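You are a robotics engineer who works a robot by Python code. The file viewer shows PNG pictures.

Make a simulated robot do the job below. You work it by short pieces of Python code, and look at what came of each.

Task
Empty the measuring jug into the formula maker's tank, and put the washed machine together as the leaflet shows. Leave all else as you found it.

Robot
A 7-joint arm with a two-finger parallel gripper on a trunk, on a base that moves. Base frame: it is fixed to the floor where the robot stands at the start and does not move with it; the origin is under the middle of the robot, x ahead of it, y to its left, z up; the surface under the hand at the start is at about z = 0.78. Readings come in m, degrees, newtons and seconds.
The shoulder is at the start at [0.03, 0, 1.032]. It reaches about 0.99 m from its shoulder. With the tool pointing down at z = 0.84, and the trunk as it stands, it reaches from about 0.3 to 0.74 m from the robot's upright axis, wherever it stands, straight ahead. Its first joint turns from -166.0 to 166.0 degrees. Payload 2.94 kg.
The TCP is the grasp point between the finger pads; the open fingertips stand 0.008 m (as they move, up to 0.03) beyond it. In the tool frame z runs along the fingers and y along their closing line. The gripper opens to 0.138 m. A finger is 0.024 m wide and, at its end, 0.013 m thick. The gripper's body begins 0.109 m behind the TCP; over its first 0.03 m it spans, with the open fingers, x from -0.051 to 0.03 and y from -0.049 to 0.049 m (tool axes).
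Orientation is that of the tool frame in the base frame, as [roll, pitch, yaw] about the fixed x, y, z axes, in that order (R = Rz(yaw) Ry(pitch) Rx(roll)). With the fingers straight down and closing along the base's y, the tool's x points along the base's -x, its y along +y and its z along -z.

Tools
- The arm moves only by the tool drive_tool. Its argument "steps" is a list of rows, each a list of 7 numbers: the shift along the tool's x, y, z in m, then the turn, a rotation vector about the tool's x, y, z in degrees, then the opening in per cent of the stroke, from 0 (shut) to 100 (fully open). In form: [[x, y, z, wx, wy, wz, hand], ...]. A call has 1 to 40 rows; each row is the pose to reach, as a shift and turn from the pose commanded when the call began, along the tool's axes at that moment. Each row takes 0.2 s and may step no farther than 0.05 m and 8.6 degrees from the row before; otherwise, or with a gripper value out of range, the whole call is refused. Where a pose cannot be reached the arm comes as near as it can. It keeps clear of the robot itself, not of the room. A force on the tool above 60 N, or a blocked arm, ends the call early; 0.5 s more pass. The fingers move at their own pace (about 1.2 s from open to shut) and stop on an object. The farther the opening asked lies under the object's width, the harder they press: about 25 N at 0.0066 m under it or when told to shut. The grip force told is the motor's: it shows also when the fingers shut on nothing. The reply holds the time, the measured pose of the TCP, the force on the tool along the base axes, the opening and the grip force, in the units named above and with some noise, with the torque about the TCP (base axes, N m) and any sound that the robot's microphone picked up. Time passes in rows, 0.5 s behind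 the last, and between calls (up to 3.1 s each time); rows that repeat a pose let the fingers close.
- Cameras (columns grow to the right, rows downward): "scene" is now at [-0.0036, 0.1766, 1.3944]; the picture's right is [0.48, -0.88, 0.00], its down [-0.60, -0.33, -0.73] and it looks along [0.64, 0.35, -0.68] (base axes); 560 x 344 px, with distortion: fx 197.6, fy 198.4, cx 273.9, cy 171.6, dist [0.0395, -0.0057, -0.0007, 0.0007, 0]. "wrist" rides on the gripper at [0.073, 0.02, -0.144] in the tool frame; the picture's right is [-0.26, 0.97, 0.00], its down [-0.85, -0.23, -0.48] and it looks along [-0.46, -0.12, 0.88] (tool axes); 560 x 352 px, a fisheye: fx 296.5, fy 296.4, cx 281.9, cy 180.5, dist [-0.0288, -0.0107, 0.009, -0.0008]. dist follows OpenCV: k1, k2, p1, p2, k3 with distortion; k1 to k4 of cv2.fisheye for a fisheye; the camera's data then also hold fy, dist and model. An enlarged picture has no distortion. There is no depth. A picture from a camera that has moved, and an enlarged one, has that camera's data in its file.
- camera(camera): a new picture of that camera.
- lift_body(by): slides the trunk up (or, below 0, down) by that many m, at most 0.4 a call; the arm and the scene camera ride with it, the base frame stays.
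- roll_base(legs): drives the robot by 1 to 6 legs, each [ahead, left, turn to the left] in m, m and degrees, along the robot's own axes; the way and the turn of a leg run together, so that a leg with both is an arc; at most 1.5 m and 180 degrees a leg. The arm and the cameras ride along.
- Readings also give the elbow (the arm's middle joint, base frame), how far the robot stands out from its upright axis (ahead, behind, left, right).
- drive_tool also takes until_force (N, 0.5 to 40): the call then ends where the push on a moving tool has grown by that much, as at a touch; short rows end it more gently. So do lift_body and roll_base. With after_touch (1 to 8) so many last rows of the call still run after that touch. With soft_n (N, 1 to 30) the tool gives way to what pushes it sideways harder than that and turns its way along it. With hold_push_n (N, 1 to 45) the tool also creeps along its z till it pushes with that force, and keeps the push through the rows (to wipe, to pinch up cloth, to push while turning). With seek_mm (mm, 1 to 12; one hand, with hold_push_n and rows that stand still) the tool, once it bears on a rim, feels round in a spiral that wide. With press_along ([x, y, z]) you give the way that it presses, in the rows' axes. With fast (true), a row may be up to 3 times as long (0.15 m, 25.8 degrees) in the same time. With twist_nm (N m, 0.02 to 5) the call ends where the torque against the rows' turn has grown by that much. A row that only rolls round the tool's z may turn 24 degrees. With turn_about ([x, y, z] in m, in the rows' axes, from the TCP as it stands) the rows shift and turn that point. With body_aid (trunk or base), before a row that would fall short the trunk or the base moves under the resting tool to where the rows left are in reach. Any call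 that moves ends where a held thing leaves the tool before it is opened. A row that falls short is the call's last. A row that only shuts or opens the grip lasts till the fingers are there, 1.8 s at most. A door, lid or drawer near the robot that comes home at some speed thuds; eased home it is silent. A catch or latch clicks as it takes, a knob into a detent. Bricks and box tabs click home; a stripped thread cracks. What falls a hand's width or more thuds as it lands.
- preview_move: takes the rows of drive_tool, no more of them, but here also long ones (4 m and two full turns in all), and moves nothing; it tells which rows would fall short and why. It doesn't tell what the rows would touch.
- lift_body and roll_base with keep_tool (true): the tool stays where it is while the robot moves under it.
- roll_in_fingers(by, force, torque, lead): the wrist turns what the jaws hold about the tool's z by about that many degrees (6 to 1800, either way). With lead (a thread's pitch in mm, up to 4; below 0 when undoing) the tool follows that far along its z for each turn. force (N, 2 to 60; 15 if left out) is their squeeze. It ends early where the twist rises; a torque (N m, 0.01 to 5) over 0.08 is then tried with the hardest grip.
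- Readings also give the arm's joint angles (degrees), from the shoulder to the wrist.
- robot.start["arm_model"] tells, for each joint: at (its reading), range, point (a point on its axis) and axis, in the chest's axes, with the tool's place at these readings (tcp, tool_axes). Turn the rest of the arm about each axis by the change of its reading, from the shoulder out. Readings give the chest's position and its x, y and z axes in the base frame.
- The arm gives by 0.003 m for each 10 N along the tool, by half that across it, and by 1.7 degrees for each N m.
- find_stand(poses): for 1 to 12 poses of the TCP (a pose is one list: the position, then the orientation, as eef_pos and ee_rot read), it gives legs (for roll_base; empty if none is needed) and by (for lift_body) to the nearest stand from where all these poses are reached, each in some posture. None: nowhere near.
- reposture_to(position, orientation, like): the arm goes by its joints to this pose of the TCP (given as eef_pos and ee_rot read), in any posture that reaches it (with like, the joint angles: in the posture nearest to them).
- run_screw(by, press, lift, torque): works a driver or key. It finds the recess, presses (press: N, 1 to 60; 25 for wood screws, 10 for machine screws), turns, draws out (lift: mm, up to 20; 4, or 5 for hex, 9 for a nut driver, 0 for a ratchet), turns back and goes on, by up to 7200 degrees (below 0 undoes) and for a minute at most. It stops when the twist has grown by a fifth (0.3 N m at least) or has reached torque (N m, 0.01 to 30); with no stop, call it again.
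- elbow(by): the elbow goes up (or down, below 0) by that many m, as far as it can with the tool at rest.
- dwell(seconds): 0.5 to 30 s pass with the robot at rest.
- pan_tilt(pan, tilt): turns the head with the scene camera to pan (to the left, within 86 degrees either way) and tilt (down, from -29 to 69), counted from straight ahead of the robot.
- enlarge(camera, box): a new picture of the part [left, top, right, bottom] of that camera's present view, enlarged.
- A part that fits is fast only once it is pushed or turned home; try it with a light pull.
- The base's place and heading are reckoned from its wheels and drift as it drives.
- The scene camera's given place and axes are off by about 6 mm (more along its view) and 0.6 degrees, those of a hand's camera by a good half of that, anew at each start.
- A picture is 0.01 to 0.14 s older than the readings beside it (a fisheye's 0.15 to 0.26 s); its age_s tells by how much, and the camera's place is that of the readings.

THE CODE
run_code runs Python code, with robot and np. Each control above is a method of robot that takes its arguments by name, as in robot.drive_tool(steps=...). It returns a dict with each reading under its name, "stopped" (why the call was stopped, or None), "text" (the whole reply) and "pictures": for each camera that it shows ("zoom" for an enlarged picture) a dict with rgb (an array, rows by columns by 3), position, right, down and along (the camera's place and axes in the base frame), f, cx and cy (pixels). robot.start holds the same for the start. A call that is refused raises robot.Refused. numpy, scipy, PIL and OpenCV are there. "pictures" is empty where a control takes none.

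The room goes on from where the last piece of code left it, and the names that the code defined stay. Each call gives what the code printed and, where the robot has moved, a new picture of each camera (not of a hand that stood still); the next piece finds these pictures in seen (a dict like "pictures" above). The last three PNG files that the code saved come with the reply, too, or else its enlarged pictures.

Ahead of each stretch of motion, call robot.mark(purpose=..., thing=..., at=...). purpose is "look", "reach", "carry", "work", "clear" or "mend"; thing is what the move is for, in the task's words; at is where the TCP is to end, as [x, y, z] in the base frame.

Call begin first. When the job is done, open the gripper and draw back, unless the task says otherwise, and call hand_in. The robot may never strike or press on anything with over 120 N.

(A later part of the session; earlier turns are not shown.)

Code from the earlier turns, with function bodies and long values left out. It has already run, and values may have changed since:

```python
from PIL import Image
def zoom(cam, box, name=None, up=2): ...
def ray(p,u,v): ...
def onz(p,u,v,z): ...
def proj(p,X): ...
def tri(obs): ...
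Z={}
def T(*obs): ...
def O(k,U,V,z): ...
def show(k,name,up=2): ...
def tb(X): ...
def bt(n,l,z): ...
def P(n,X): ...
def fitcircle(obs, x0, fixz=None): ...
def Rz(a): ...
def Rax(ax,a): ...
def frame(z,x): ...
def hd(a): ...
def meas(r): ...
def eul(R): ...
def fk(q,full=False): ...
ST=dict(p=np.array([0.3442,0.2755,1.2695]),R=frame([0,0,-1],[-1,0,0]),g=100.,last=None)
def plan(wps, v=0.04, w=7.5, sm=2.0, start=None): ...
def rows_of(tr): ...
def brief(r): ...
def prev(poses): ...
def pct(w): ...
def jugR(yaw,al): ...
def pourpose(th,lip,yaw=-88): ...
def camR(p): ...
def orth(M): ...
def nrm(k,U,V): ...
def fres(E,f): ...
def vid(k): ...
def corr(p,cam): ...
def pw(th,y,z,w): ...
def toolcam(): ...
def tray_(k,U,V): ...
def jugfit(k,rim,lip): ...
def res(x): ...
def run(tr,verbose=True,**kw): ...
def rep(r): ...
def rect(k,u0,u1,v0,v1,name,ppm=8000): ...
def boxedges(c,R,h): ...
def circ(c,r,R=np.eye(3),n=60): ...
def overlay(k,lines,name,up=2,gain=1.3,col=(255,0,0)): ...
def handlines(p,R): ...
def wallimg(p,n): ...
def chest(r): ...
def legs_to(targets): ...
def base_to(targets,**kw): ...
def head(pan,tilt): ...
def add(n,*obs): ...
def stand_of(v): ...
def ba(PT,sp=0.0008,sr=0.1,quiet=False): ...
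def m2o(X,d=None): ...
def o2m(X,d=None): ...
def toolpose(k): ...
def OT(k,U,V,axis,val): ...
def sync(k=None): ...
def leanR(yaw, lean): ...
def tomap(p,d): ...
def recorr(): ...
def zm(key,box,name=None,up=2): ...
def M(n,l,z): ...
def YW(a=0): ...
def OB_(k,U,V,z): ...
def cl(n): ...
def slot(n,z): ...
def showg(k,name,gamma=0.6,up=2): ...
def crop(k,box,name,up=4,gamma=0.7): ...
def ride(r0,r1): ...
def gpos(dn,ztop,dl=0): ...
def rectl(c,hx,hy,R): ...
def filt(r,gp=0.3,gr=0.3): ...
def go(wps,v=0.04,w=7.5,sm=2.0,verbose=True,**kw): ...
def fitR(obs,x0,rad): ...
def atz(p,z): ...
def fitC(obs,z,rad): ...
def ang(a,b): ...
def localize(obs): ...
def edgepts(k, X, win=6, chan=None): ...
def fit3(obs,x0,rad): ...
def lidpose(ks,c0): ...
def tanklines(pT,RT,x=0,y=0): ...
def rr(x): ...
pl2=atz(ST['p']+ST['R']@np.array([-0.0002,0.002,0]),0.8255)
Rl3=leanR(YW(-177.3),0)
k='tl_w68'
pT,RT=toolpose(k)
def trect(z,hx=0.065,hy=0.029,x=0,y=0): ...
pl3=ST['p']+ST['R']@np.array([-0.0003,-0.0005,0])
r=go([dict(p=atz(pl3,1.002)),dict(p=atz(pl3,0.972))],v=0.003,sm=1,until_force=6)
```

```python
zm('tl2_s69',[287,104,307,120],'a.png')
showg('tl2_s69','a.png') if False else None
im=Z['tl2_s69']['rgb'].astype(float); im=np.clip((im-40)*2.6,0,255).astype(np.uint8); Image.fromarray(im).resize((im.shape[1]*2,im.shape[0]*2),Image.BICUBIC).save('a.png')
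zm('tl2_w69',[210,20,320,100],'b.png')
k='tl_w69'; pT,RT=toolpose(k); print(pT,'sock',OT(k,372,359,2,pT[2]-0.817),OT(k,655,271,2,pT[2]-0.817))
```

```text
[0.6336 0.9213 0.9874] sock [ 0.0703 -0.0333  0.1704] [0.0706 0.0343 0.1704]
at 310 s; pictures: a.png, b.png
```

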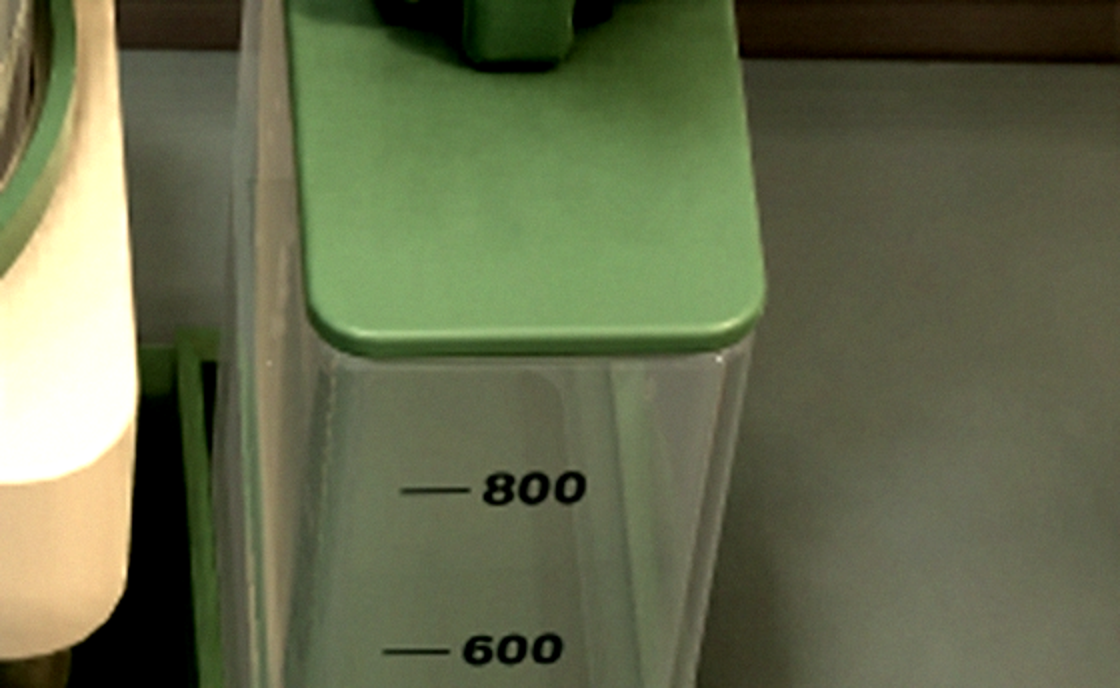

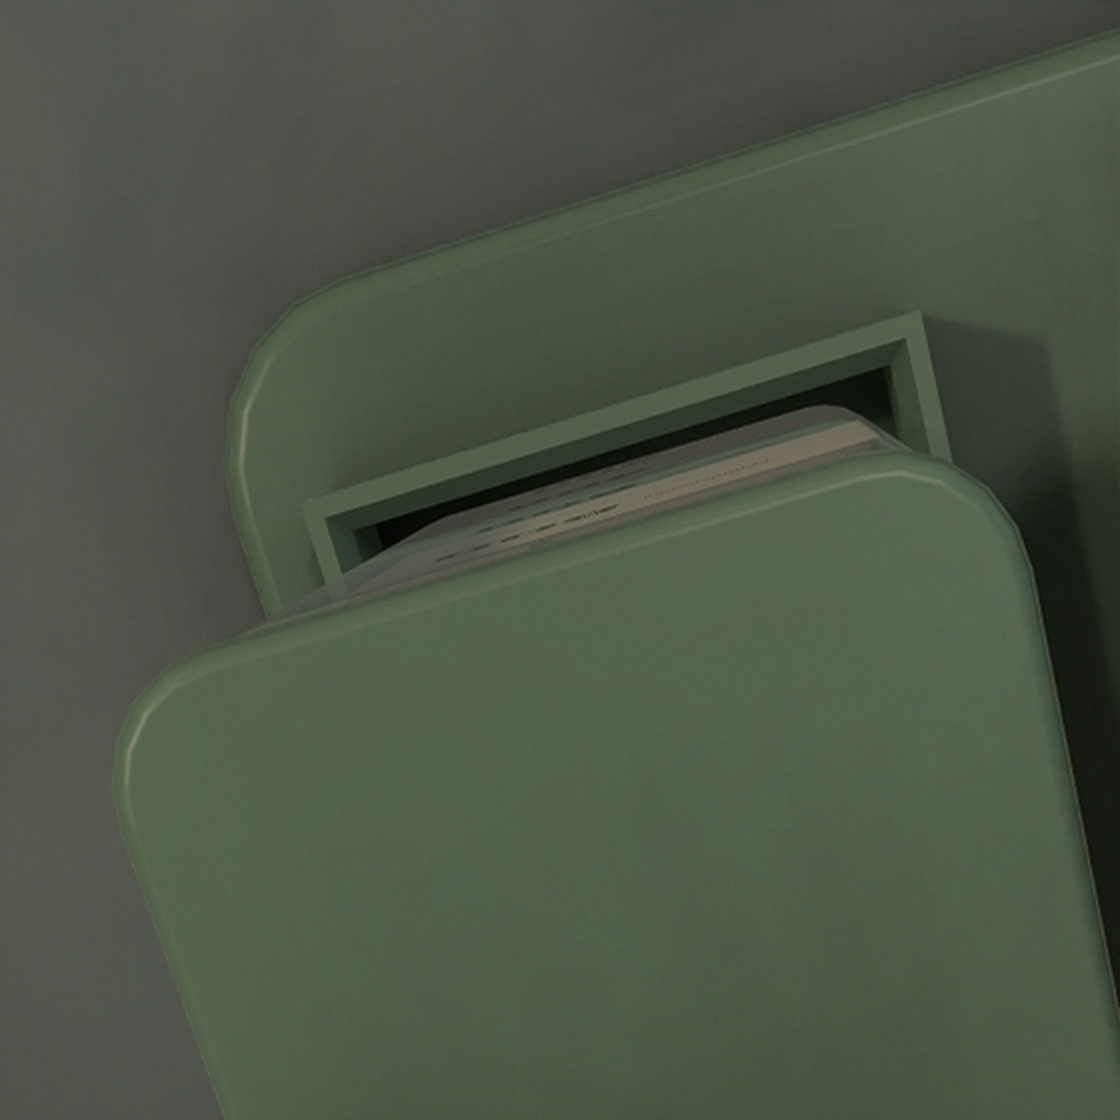

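```python
robot.mark(purpose='work',thing='tank lid',at=list(map(float,atz(ST['p'],0.981))))
pl4=ST['p']+ST['R']@np.array([0.0012,0.0004,0])
r=go([dict(p=atz(pl4,0.985)),dict(p=atz(pl4+ST['R']@np.array([0.001,0,0]),0.964))],v=0.003,sm=1,until_force=22)
print(r['text'][-400:])
zm('tl2_s70',[287,104,307,120],'a.png')
im=Z['tl2_s70']['rgb'].astype(float); im=np.clip((im-40)*2.6,0,255).astype(np.uint8); Image.fromarray(im).resize((im.shape[1]*2,im.shape[0]*2),Image.BICUBIC).save('a.png')
zm('tl_w70',[170,0,390,220],'b.png')
```

```text
clock: 311.6 | eef_pos: [0.6328, 0.9211, 0.9865] | ee_rot: [-179.9, 0.5, -164.3] | contact_force: [-3.4, -1.0, 4.3] | wrist_torque: [-0.01, 0.07, 0.02] | opening: 0.0141 | finger_force: 23.6 | joint angles: [-5.2, 53.3, -1.6, 69.0, 1.3, 57.3, 2.3] | trunk travel left (down, up): [-0.448, 0.006] | robot x, y, heading: [0.0129, 0.716, 14.4] | stands out: [0.703, 0.283, 0.283, 0.283] | chest position: [0.0107, 0.7145, 1.2273] | heard: snap | stopped in row 7: the force on the tool changed by as much as was asked; the commanded pose now lies on the row's line, as far along as the tool got
   cmd [0.6324 0.9215 0.9858] err [ 0.0004 -0.0004  0.0007] [ 0.04 -0.51 -0.11]
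t x, y, heading: [0.0129, 0.716, 14.4]
stands out: [0.703, 0.283, 0.283, 0.283]
chest position: [0.0107, 0.7145, 1.2273]
chest axes: [[0.9685, 0.2492, 0.0009], [-0.2492, 0.9685, 0.0001], [-0.0009, -0.0003, 1.0]]
head pan, tilt: [0.1, 61.9]
heard: snap
stopped in row 7: the force on the tool changed by as much as was asked; the commanded pose now lies on the row's line, as far along as the tool got
at 312 s; pictures: scene, wrist, a.png, b.png
```

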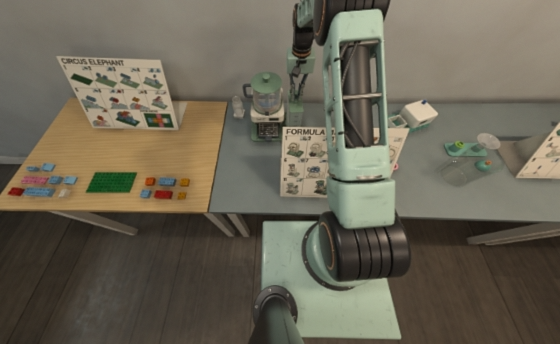

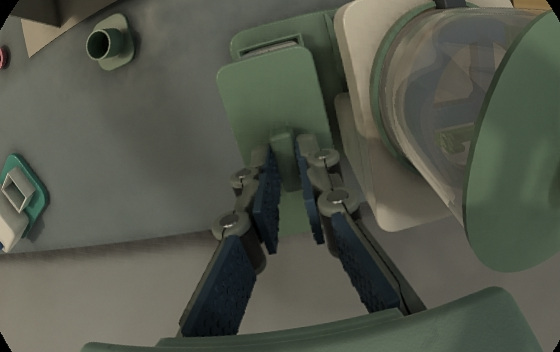

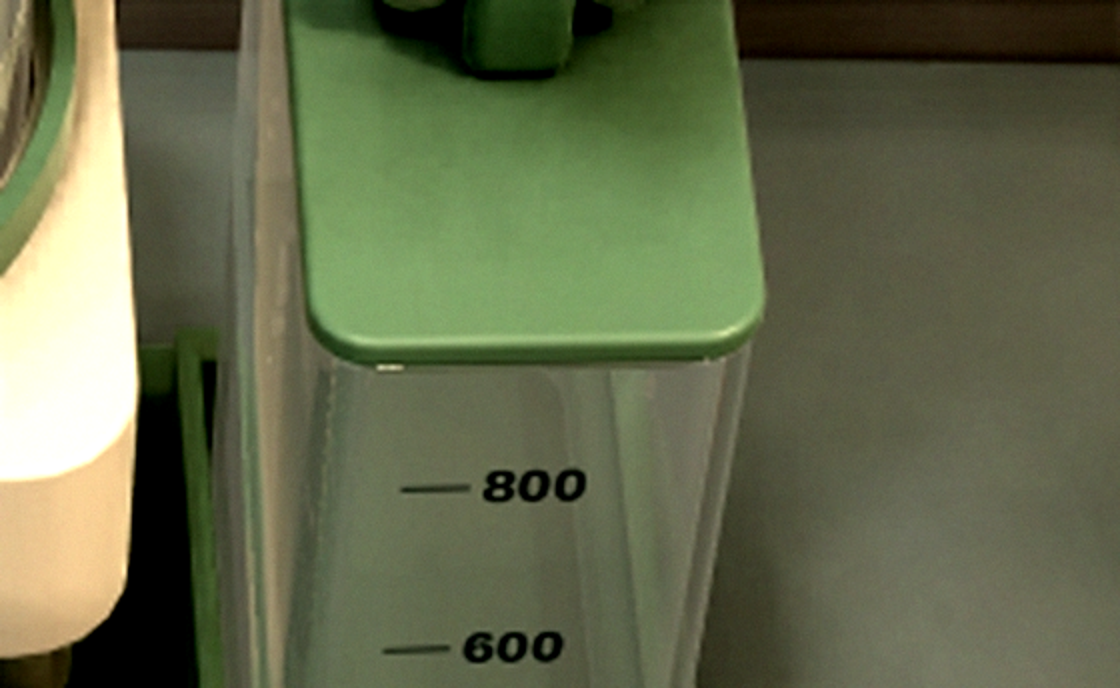

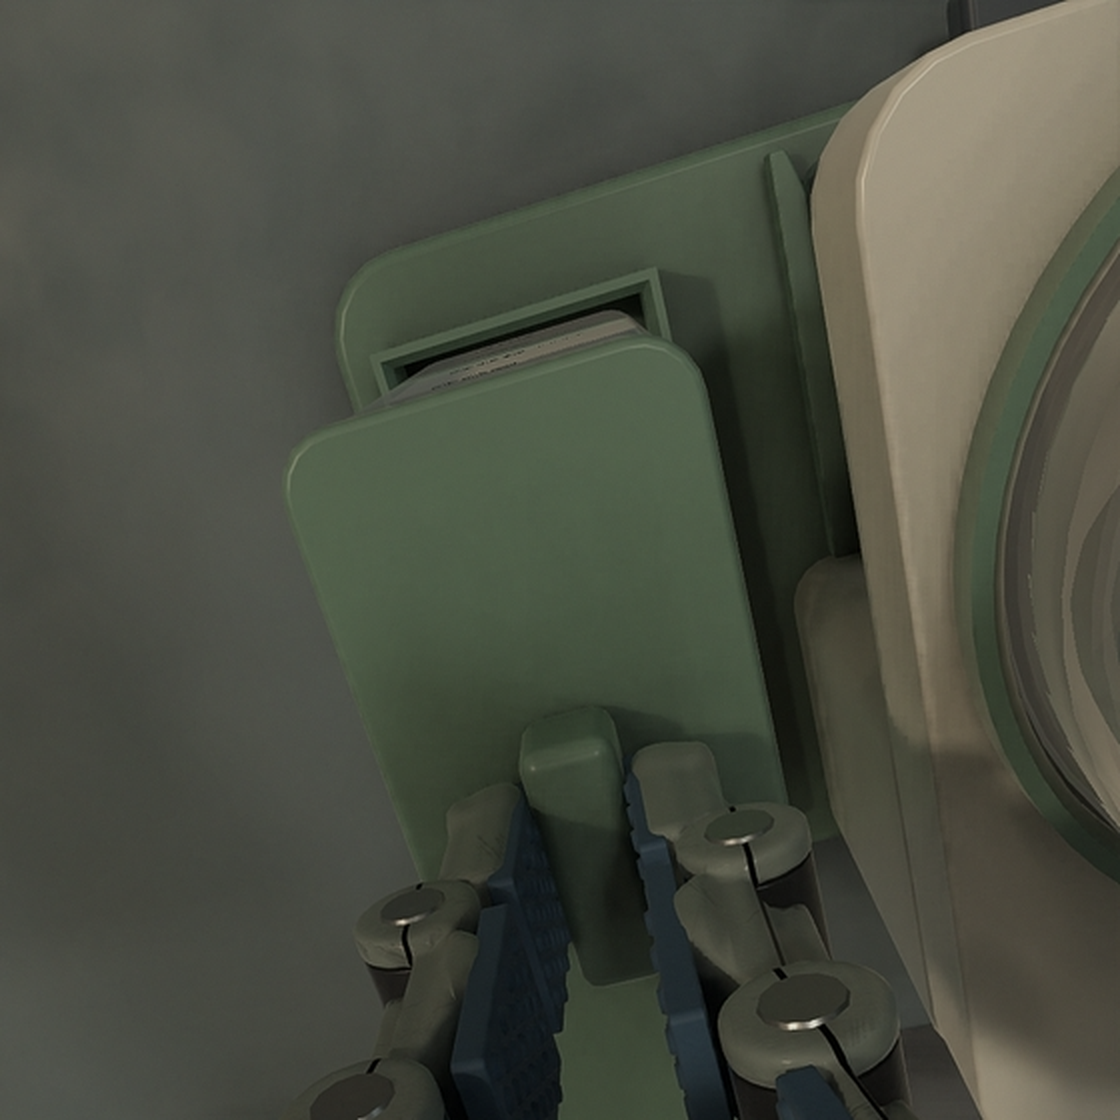

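```python
pl4=ST['p']+ST['R']@np.array([0.0008,0.0003,0])
r=run([(atz(pl4,0.988),ST['R'],ST['g'])]+[(atz(pl4,0.990),ST['R'],ST['g'])]*3)
def gapshot(key,name):
    zm(key,[287,104,307,120],name)
    im=Z[key]['rgb'].astype(float); im=np.clip((im-40)*2.6,0,255).astype(np.uint8); Image.fromarray(im).resize((im.shape[1]*2,im.shape[0]*2),Image.BICUBIC).save(name)
gapshot('tl2_s71','a.png')
```

```text
clock: 312.5 | eef_pos: [0.6324, 0.9221, 0.9847] | ee_rot: [-179.9, 0.3, -164.2] | contact_force: [-0.2, 0.8, -5.1] | mean force: [-0.13, -0.35, -4.61] | wrist_torque: [-0.03, 0.07, 0.01] | opening: 0.0141 | finger_force: 24.0 | joint angles: [-5.3, 53.3, -1.6, 68.9, 1.4, 57.5, 2.3] | trunk travel left (down, up): [-0.448, 0.006] | robot x, y, heading: [0.013, 0.716, 14.4] | stands out: [0.704, 0.283, 0.283, 0.283] | chest position: [0.013, 0.7136, 1.228]
   cmd [0.6316 0.9215 0.99  ] err [ 0.0008  0.0006 -0.0053] [-0.01 -0.32 -0.01]
at 313 s; pictures: scene, wrist, a.png
```

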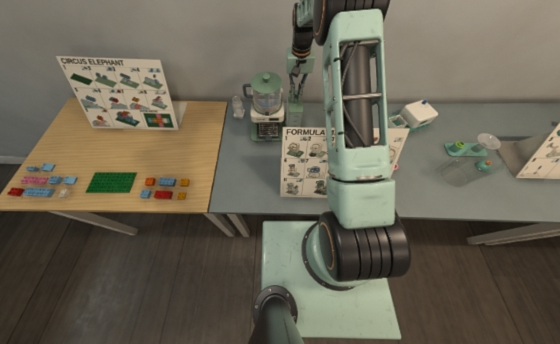

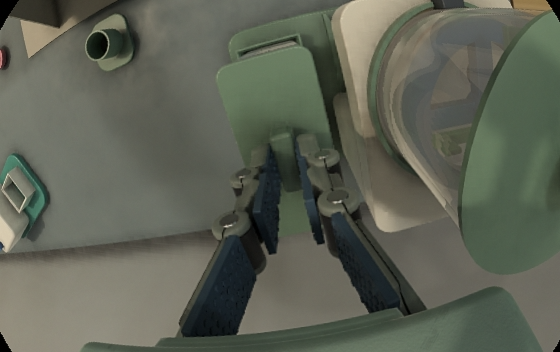

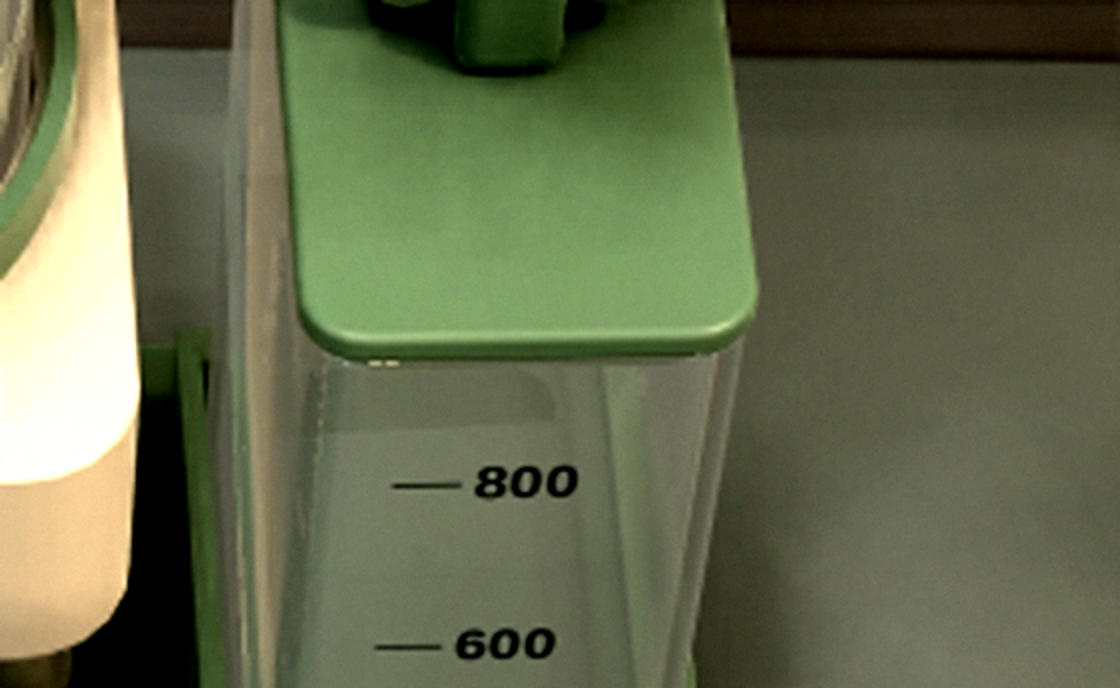

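```python
pl4=ST['p']+ST['R']@np.array([0.0003,-0.0003,0])
r=run([(atz(pl4,0.986),ST['R'],ST['g']),(atz(pl4,0.983),ST['R'],ST['g'])]+[(atz(pl4,0.981),ST['R'],ST['g'])])
gapshot('tl2_s72','a.png')
```

```text
clock: 313.2 | eef_pos: [0.6321, 0.9228, 0.9841] | ee_rot: [-179.8, 0.5, -164.3] | contact_force: [-4.0, -0.8, 9.3] | wrist_torque: [-0.04, 0.12, -0.04] | opening: 0.0141 | finger_force: 23.5 | joint angles: [-5.3, 53.4, -1.6, 69.0, 1.4, 57.2, 2.4] | trunk travel left (down, up): [-0.448, 0.006] | robot x, y, heading: [0.013, 0.716, 14.4] | stands out: [0.703, 0.283, 0.283, 0.283] | chest position: [0.0113, 0.7136, 1.2284]
   cmd [0.6314 0.9212 0.981 ] err [0.0007 0.0016 0.0031] [-0.06 -0.54 -0.11]
at 313 s; pictures: scene, wrist, a.png
```

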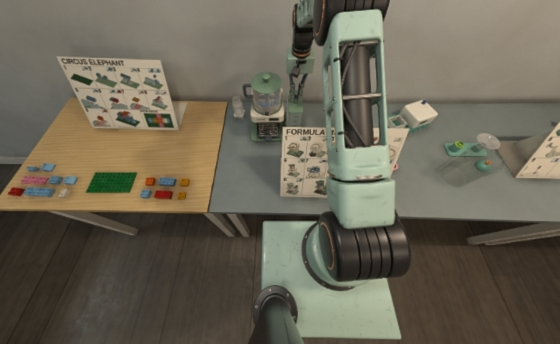

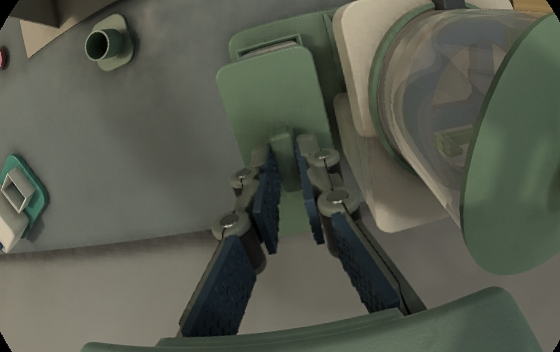

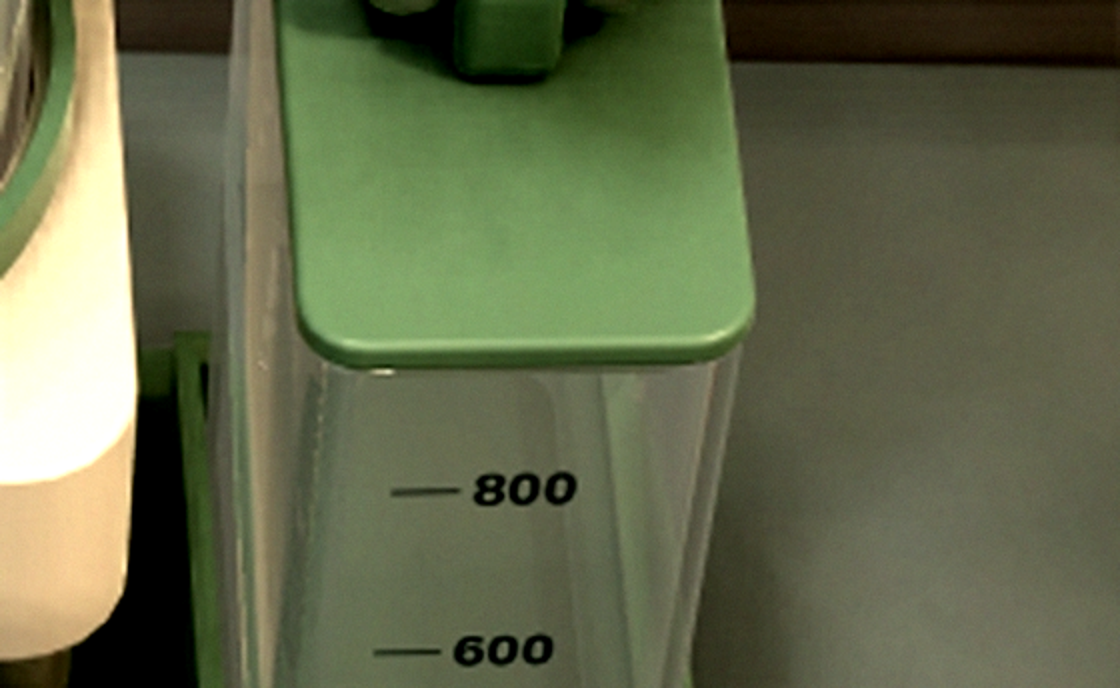

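```python
pend=M(0.63,0.70,1.19)
robot.mark(purpose='clear',thing='tank lid',at=list(map(float,pend)))
p0=atz(ST['p'],0.9845)
r=run([(p0,ST['R'],ST['g']),(p0,ST['R'],pct(0.036))])
r=go([dict(p=atz(p0,1.015),v=0.018),dict(p=M(0.815,0.725,1.11),g=pct(0.045)),dict(p=M(0.74,0.71,1.175),g=pct(0.10)),dict(p=pend,g=100)],v=0.035,sm=2)
zm('end_w73',[130,60,480,350],'a.png')
zm('end_s73',[225,60,325,160],'b.png')
zm('end2_s73',[380,85,540,205],'c.png')
```

```text
clock: 314.1 | eef_pos: [0.634, 0.9229, 0.9811] | ee_rot: [-179.9, 0.2, -164.2] | contact_force: [-0.1, -0.8, 0.4] | wrist_torque: [0.0, 0.0, -0.01] | opening: 0.036 | finger_force: 0.0 | joint angles: [-5.3, 53.7, -1.6, 68.8, 1.4, 57.2, 2.3] | trunk travel left (down, up): [-0.448, 0.006] | robot x, y, heading: [0.013, 0.716, 14.4] | stands out: [0.704, 0.283, 0.283, 0.283] | chest position: [0.0112, 0.7144, 1.2285]
   cmd [0.6314 0.9212 0.9845] err [ 0.0026  0.0017 -0.0034] [-0.04 -0.22 -0.01]
clock: 317.2 | eef_pos: [0.45, 0.841, 1.1865] | ee_rot: [179.9, 0.5, -164.3] | contact_force: [-0.9, 0.1, -0.8] | wrist_torque: [0.01, 0.0, 0.01] | opening: 0.138 | finger_force: 0.1 | joint angles: [-3.5, 9.3, -2.0, 106.0, 0.5, 64.2, 0.1] | trunk travel left (down, up): [-0.448, 0.006] | robot x, y, heading: [0.013, 0.716, 14.4] | stands out: [0.506, 0.283, 0.283, 0.283] | chest position: [0.0112, 0.7144, 1.2286]
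   cmd [0.4495 0.8393 1.19  ] err [ 0.0005  0.0017 -0.0035] [ 0.23 -0.45 -0.11]
at 317 s; pictures: scene, wrist, a.png, b.png, c.png
```

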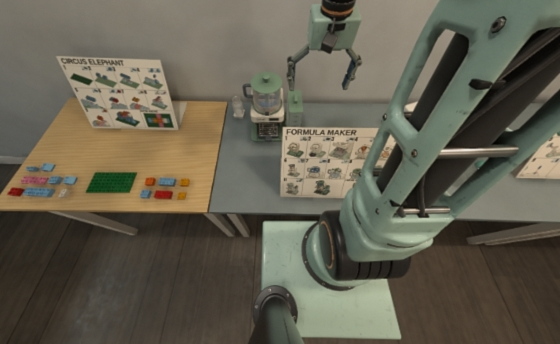

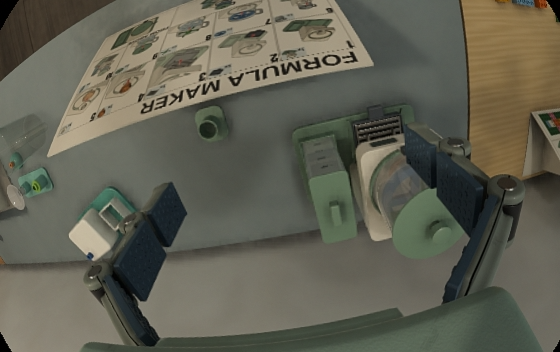

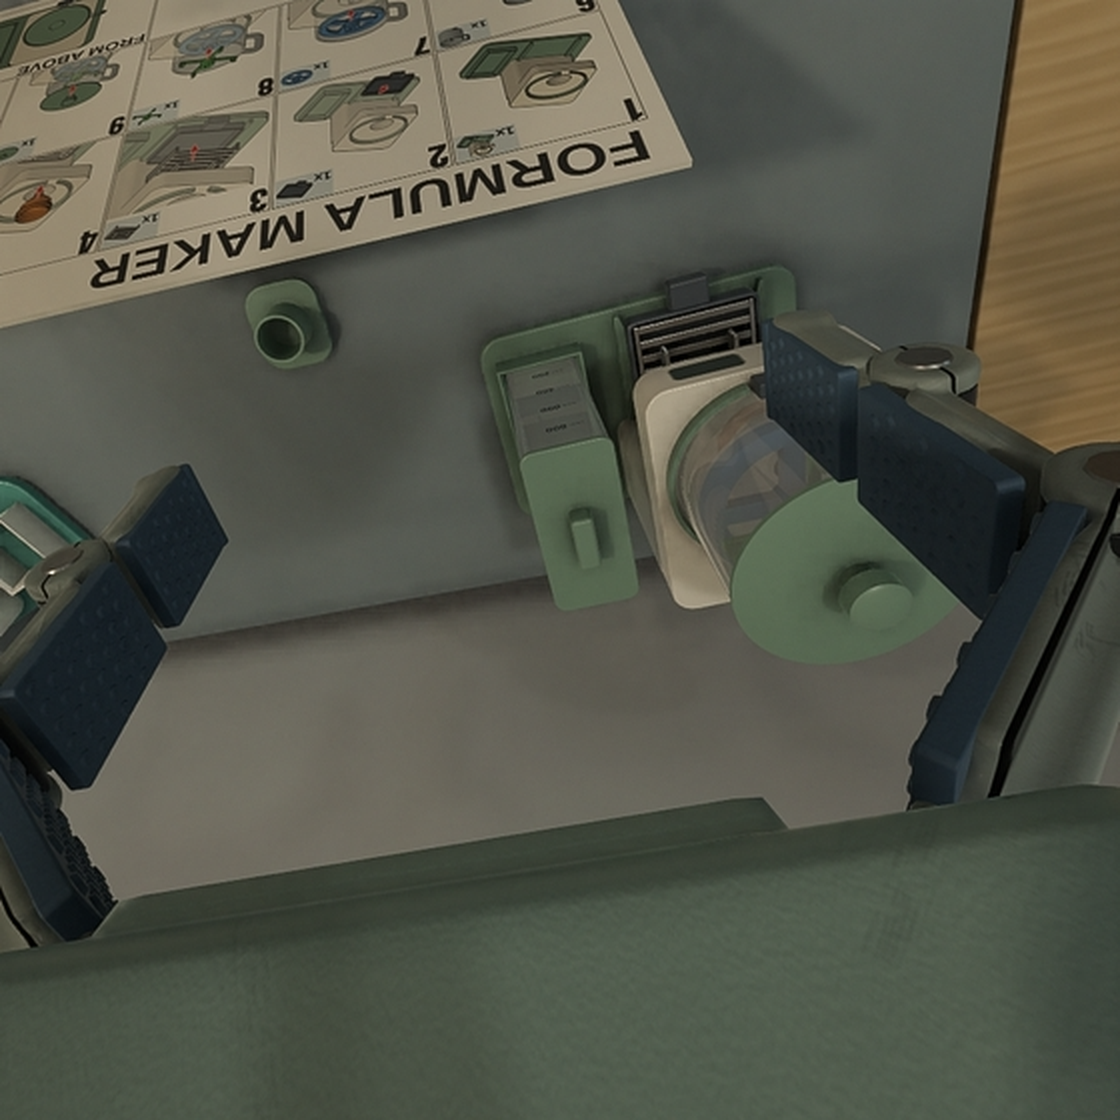

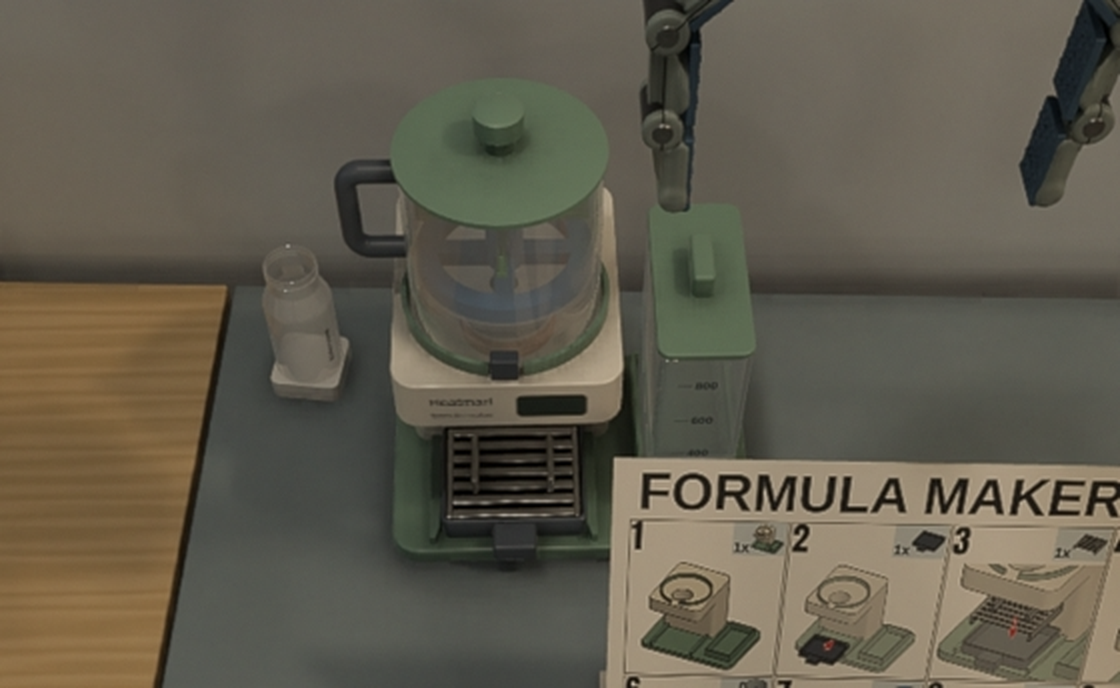

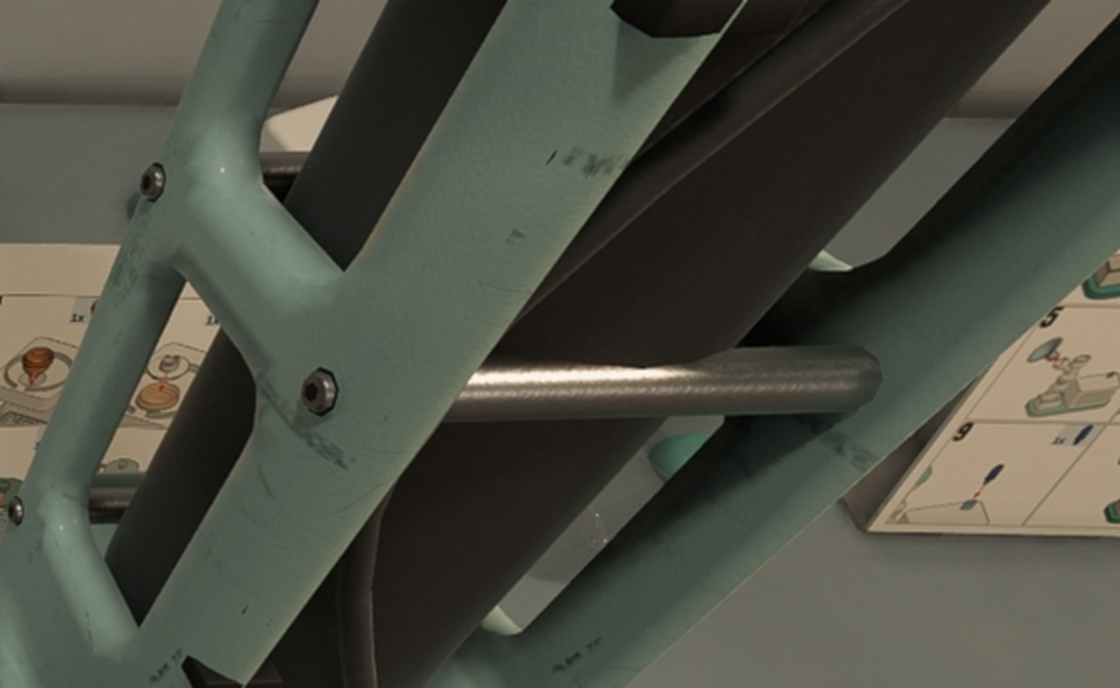

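```python
zm('end3_s73',[275,122,375,202],'a.png')
zm('end4_w73',[50,0,270,130],'b.png')
im=Z['end4_w73']['rgb'][::-1,::-1]; Image.fromarray(np.clip(im*1.3,0,255).astype(np.uint8)).resize((im.shape[1]*2,im.shape[0]*2),Image.LANCZOS).save('b.png')
zm('end5_w73',[0,100,80,200],'c.png')
```

```text
at 317 s; pictures: a.png, b.png, c.png
```

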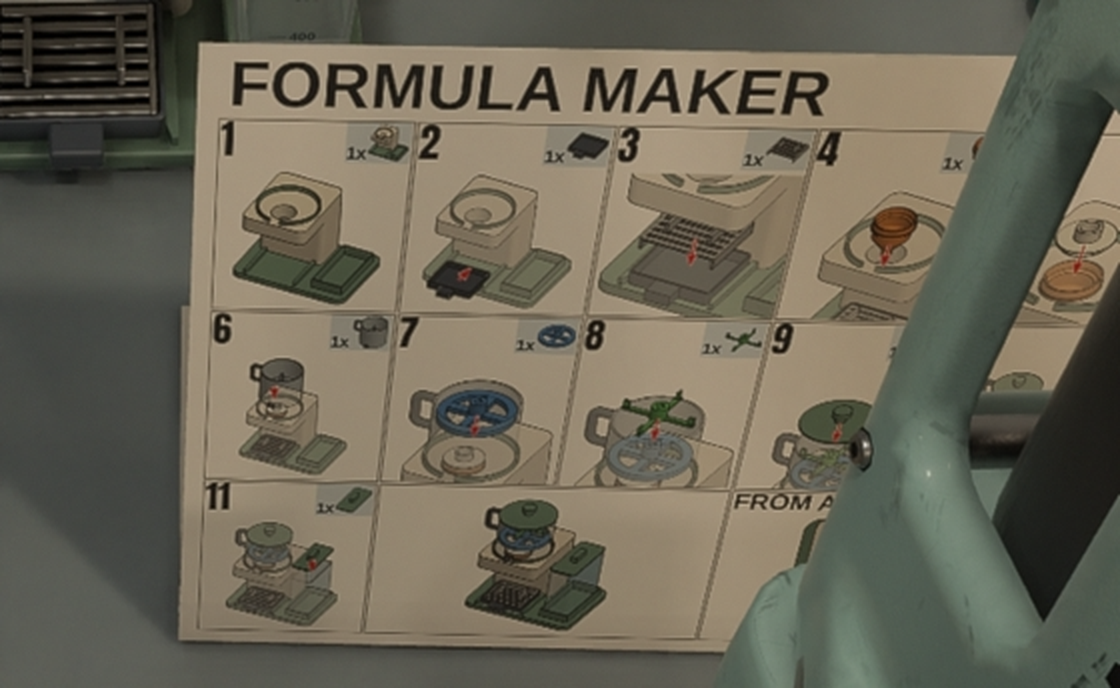

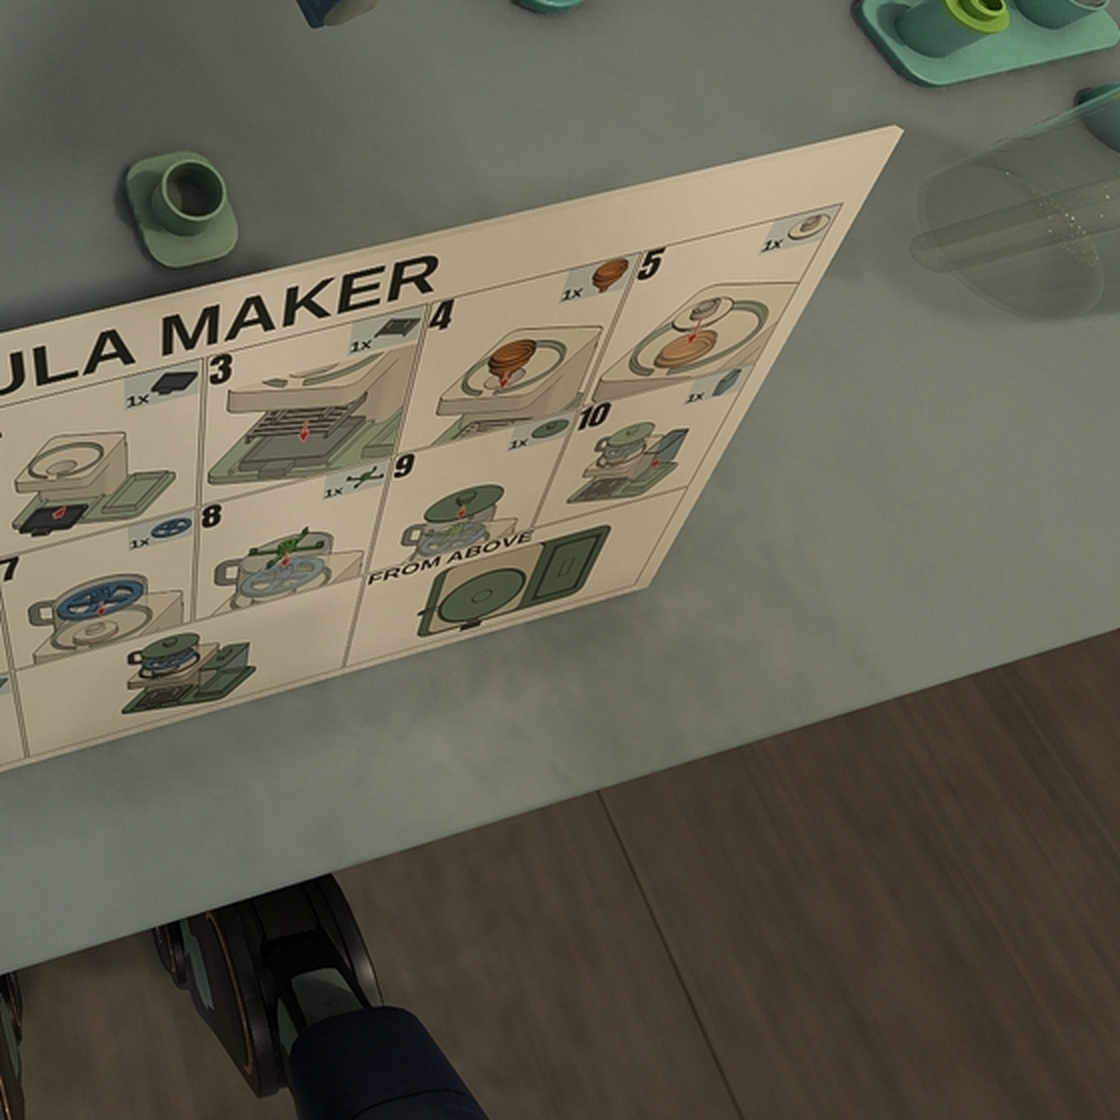

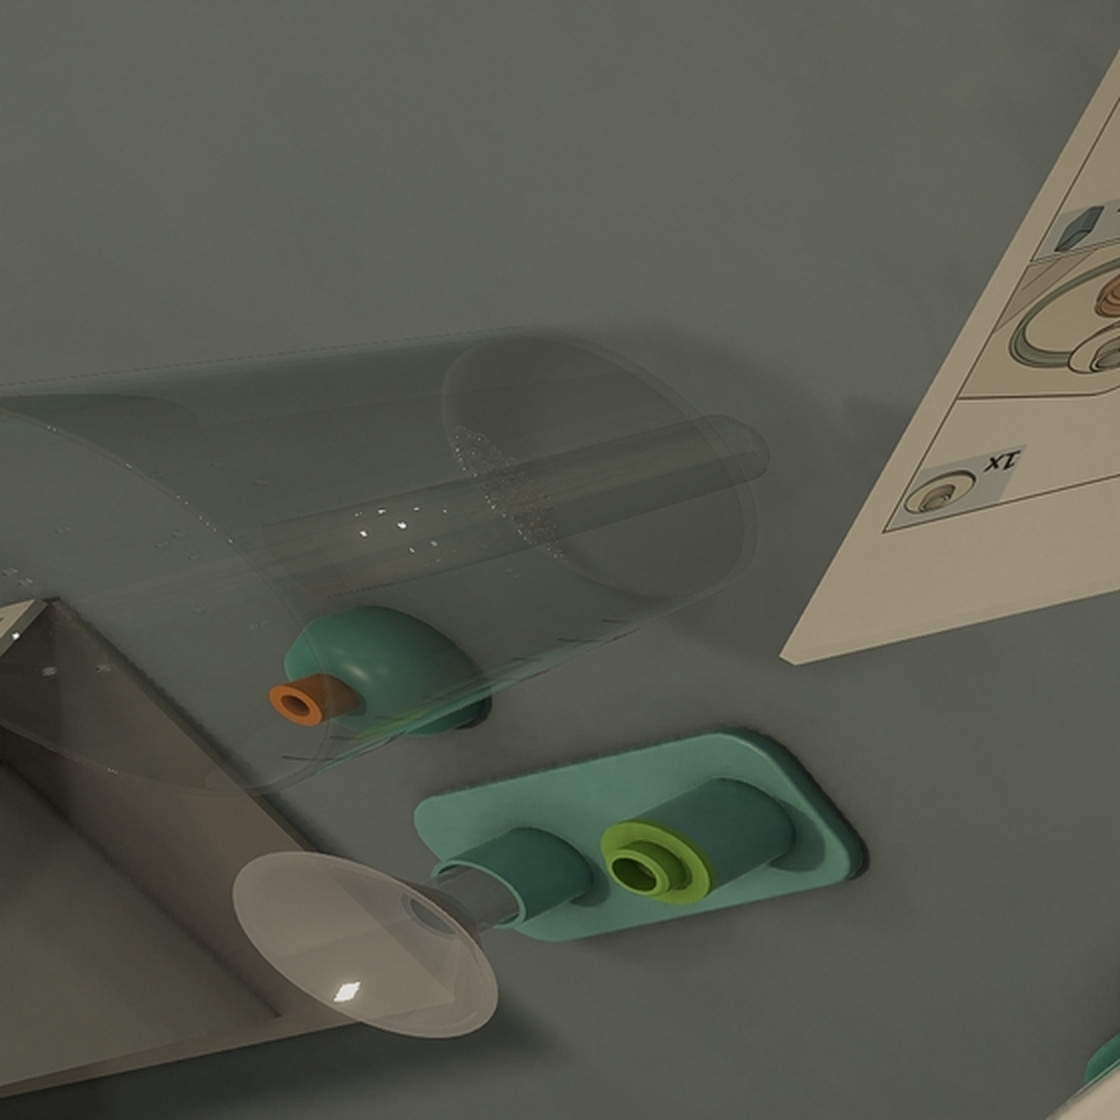

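Request:
hand_in()

```text
Handed in.
```

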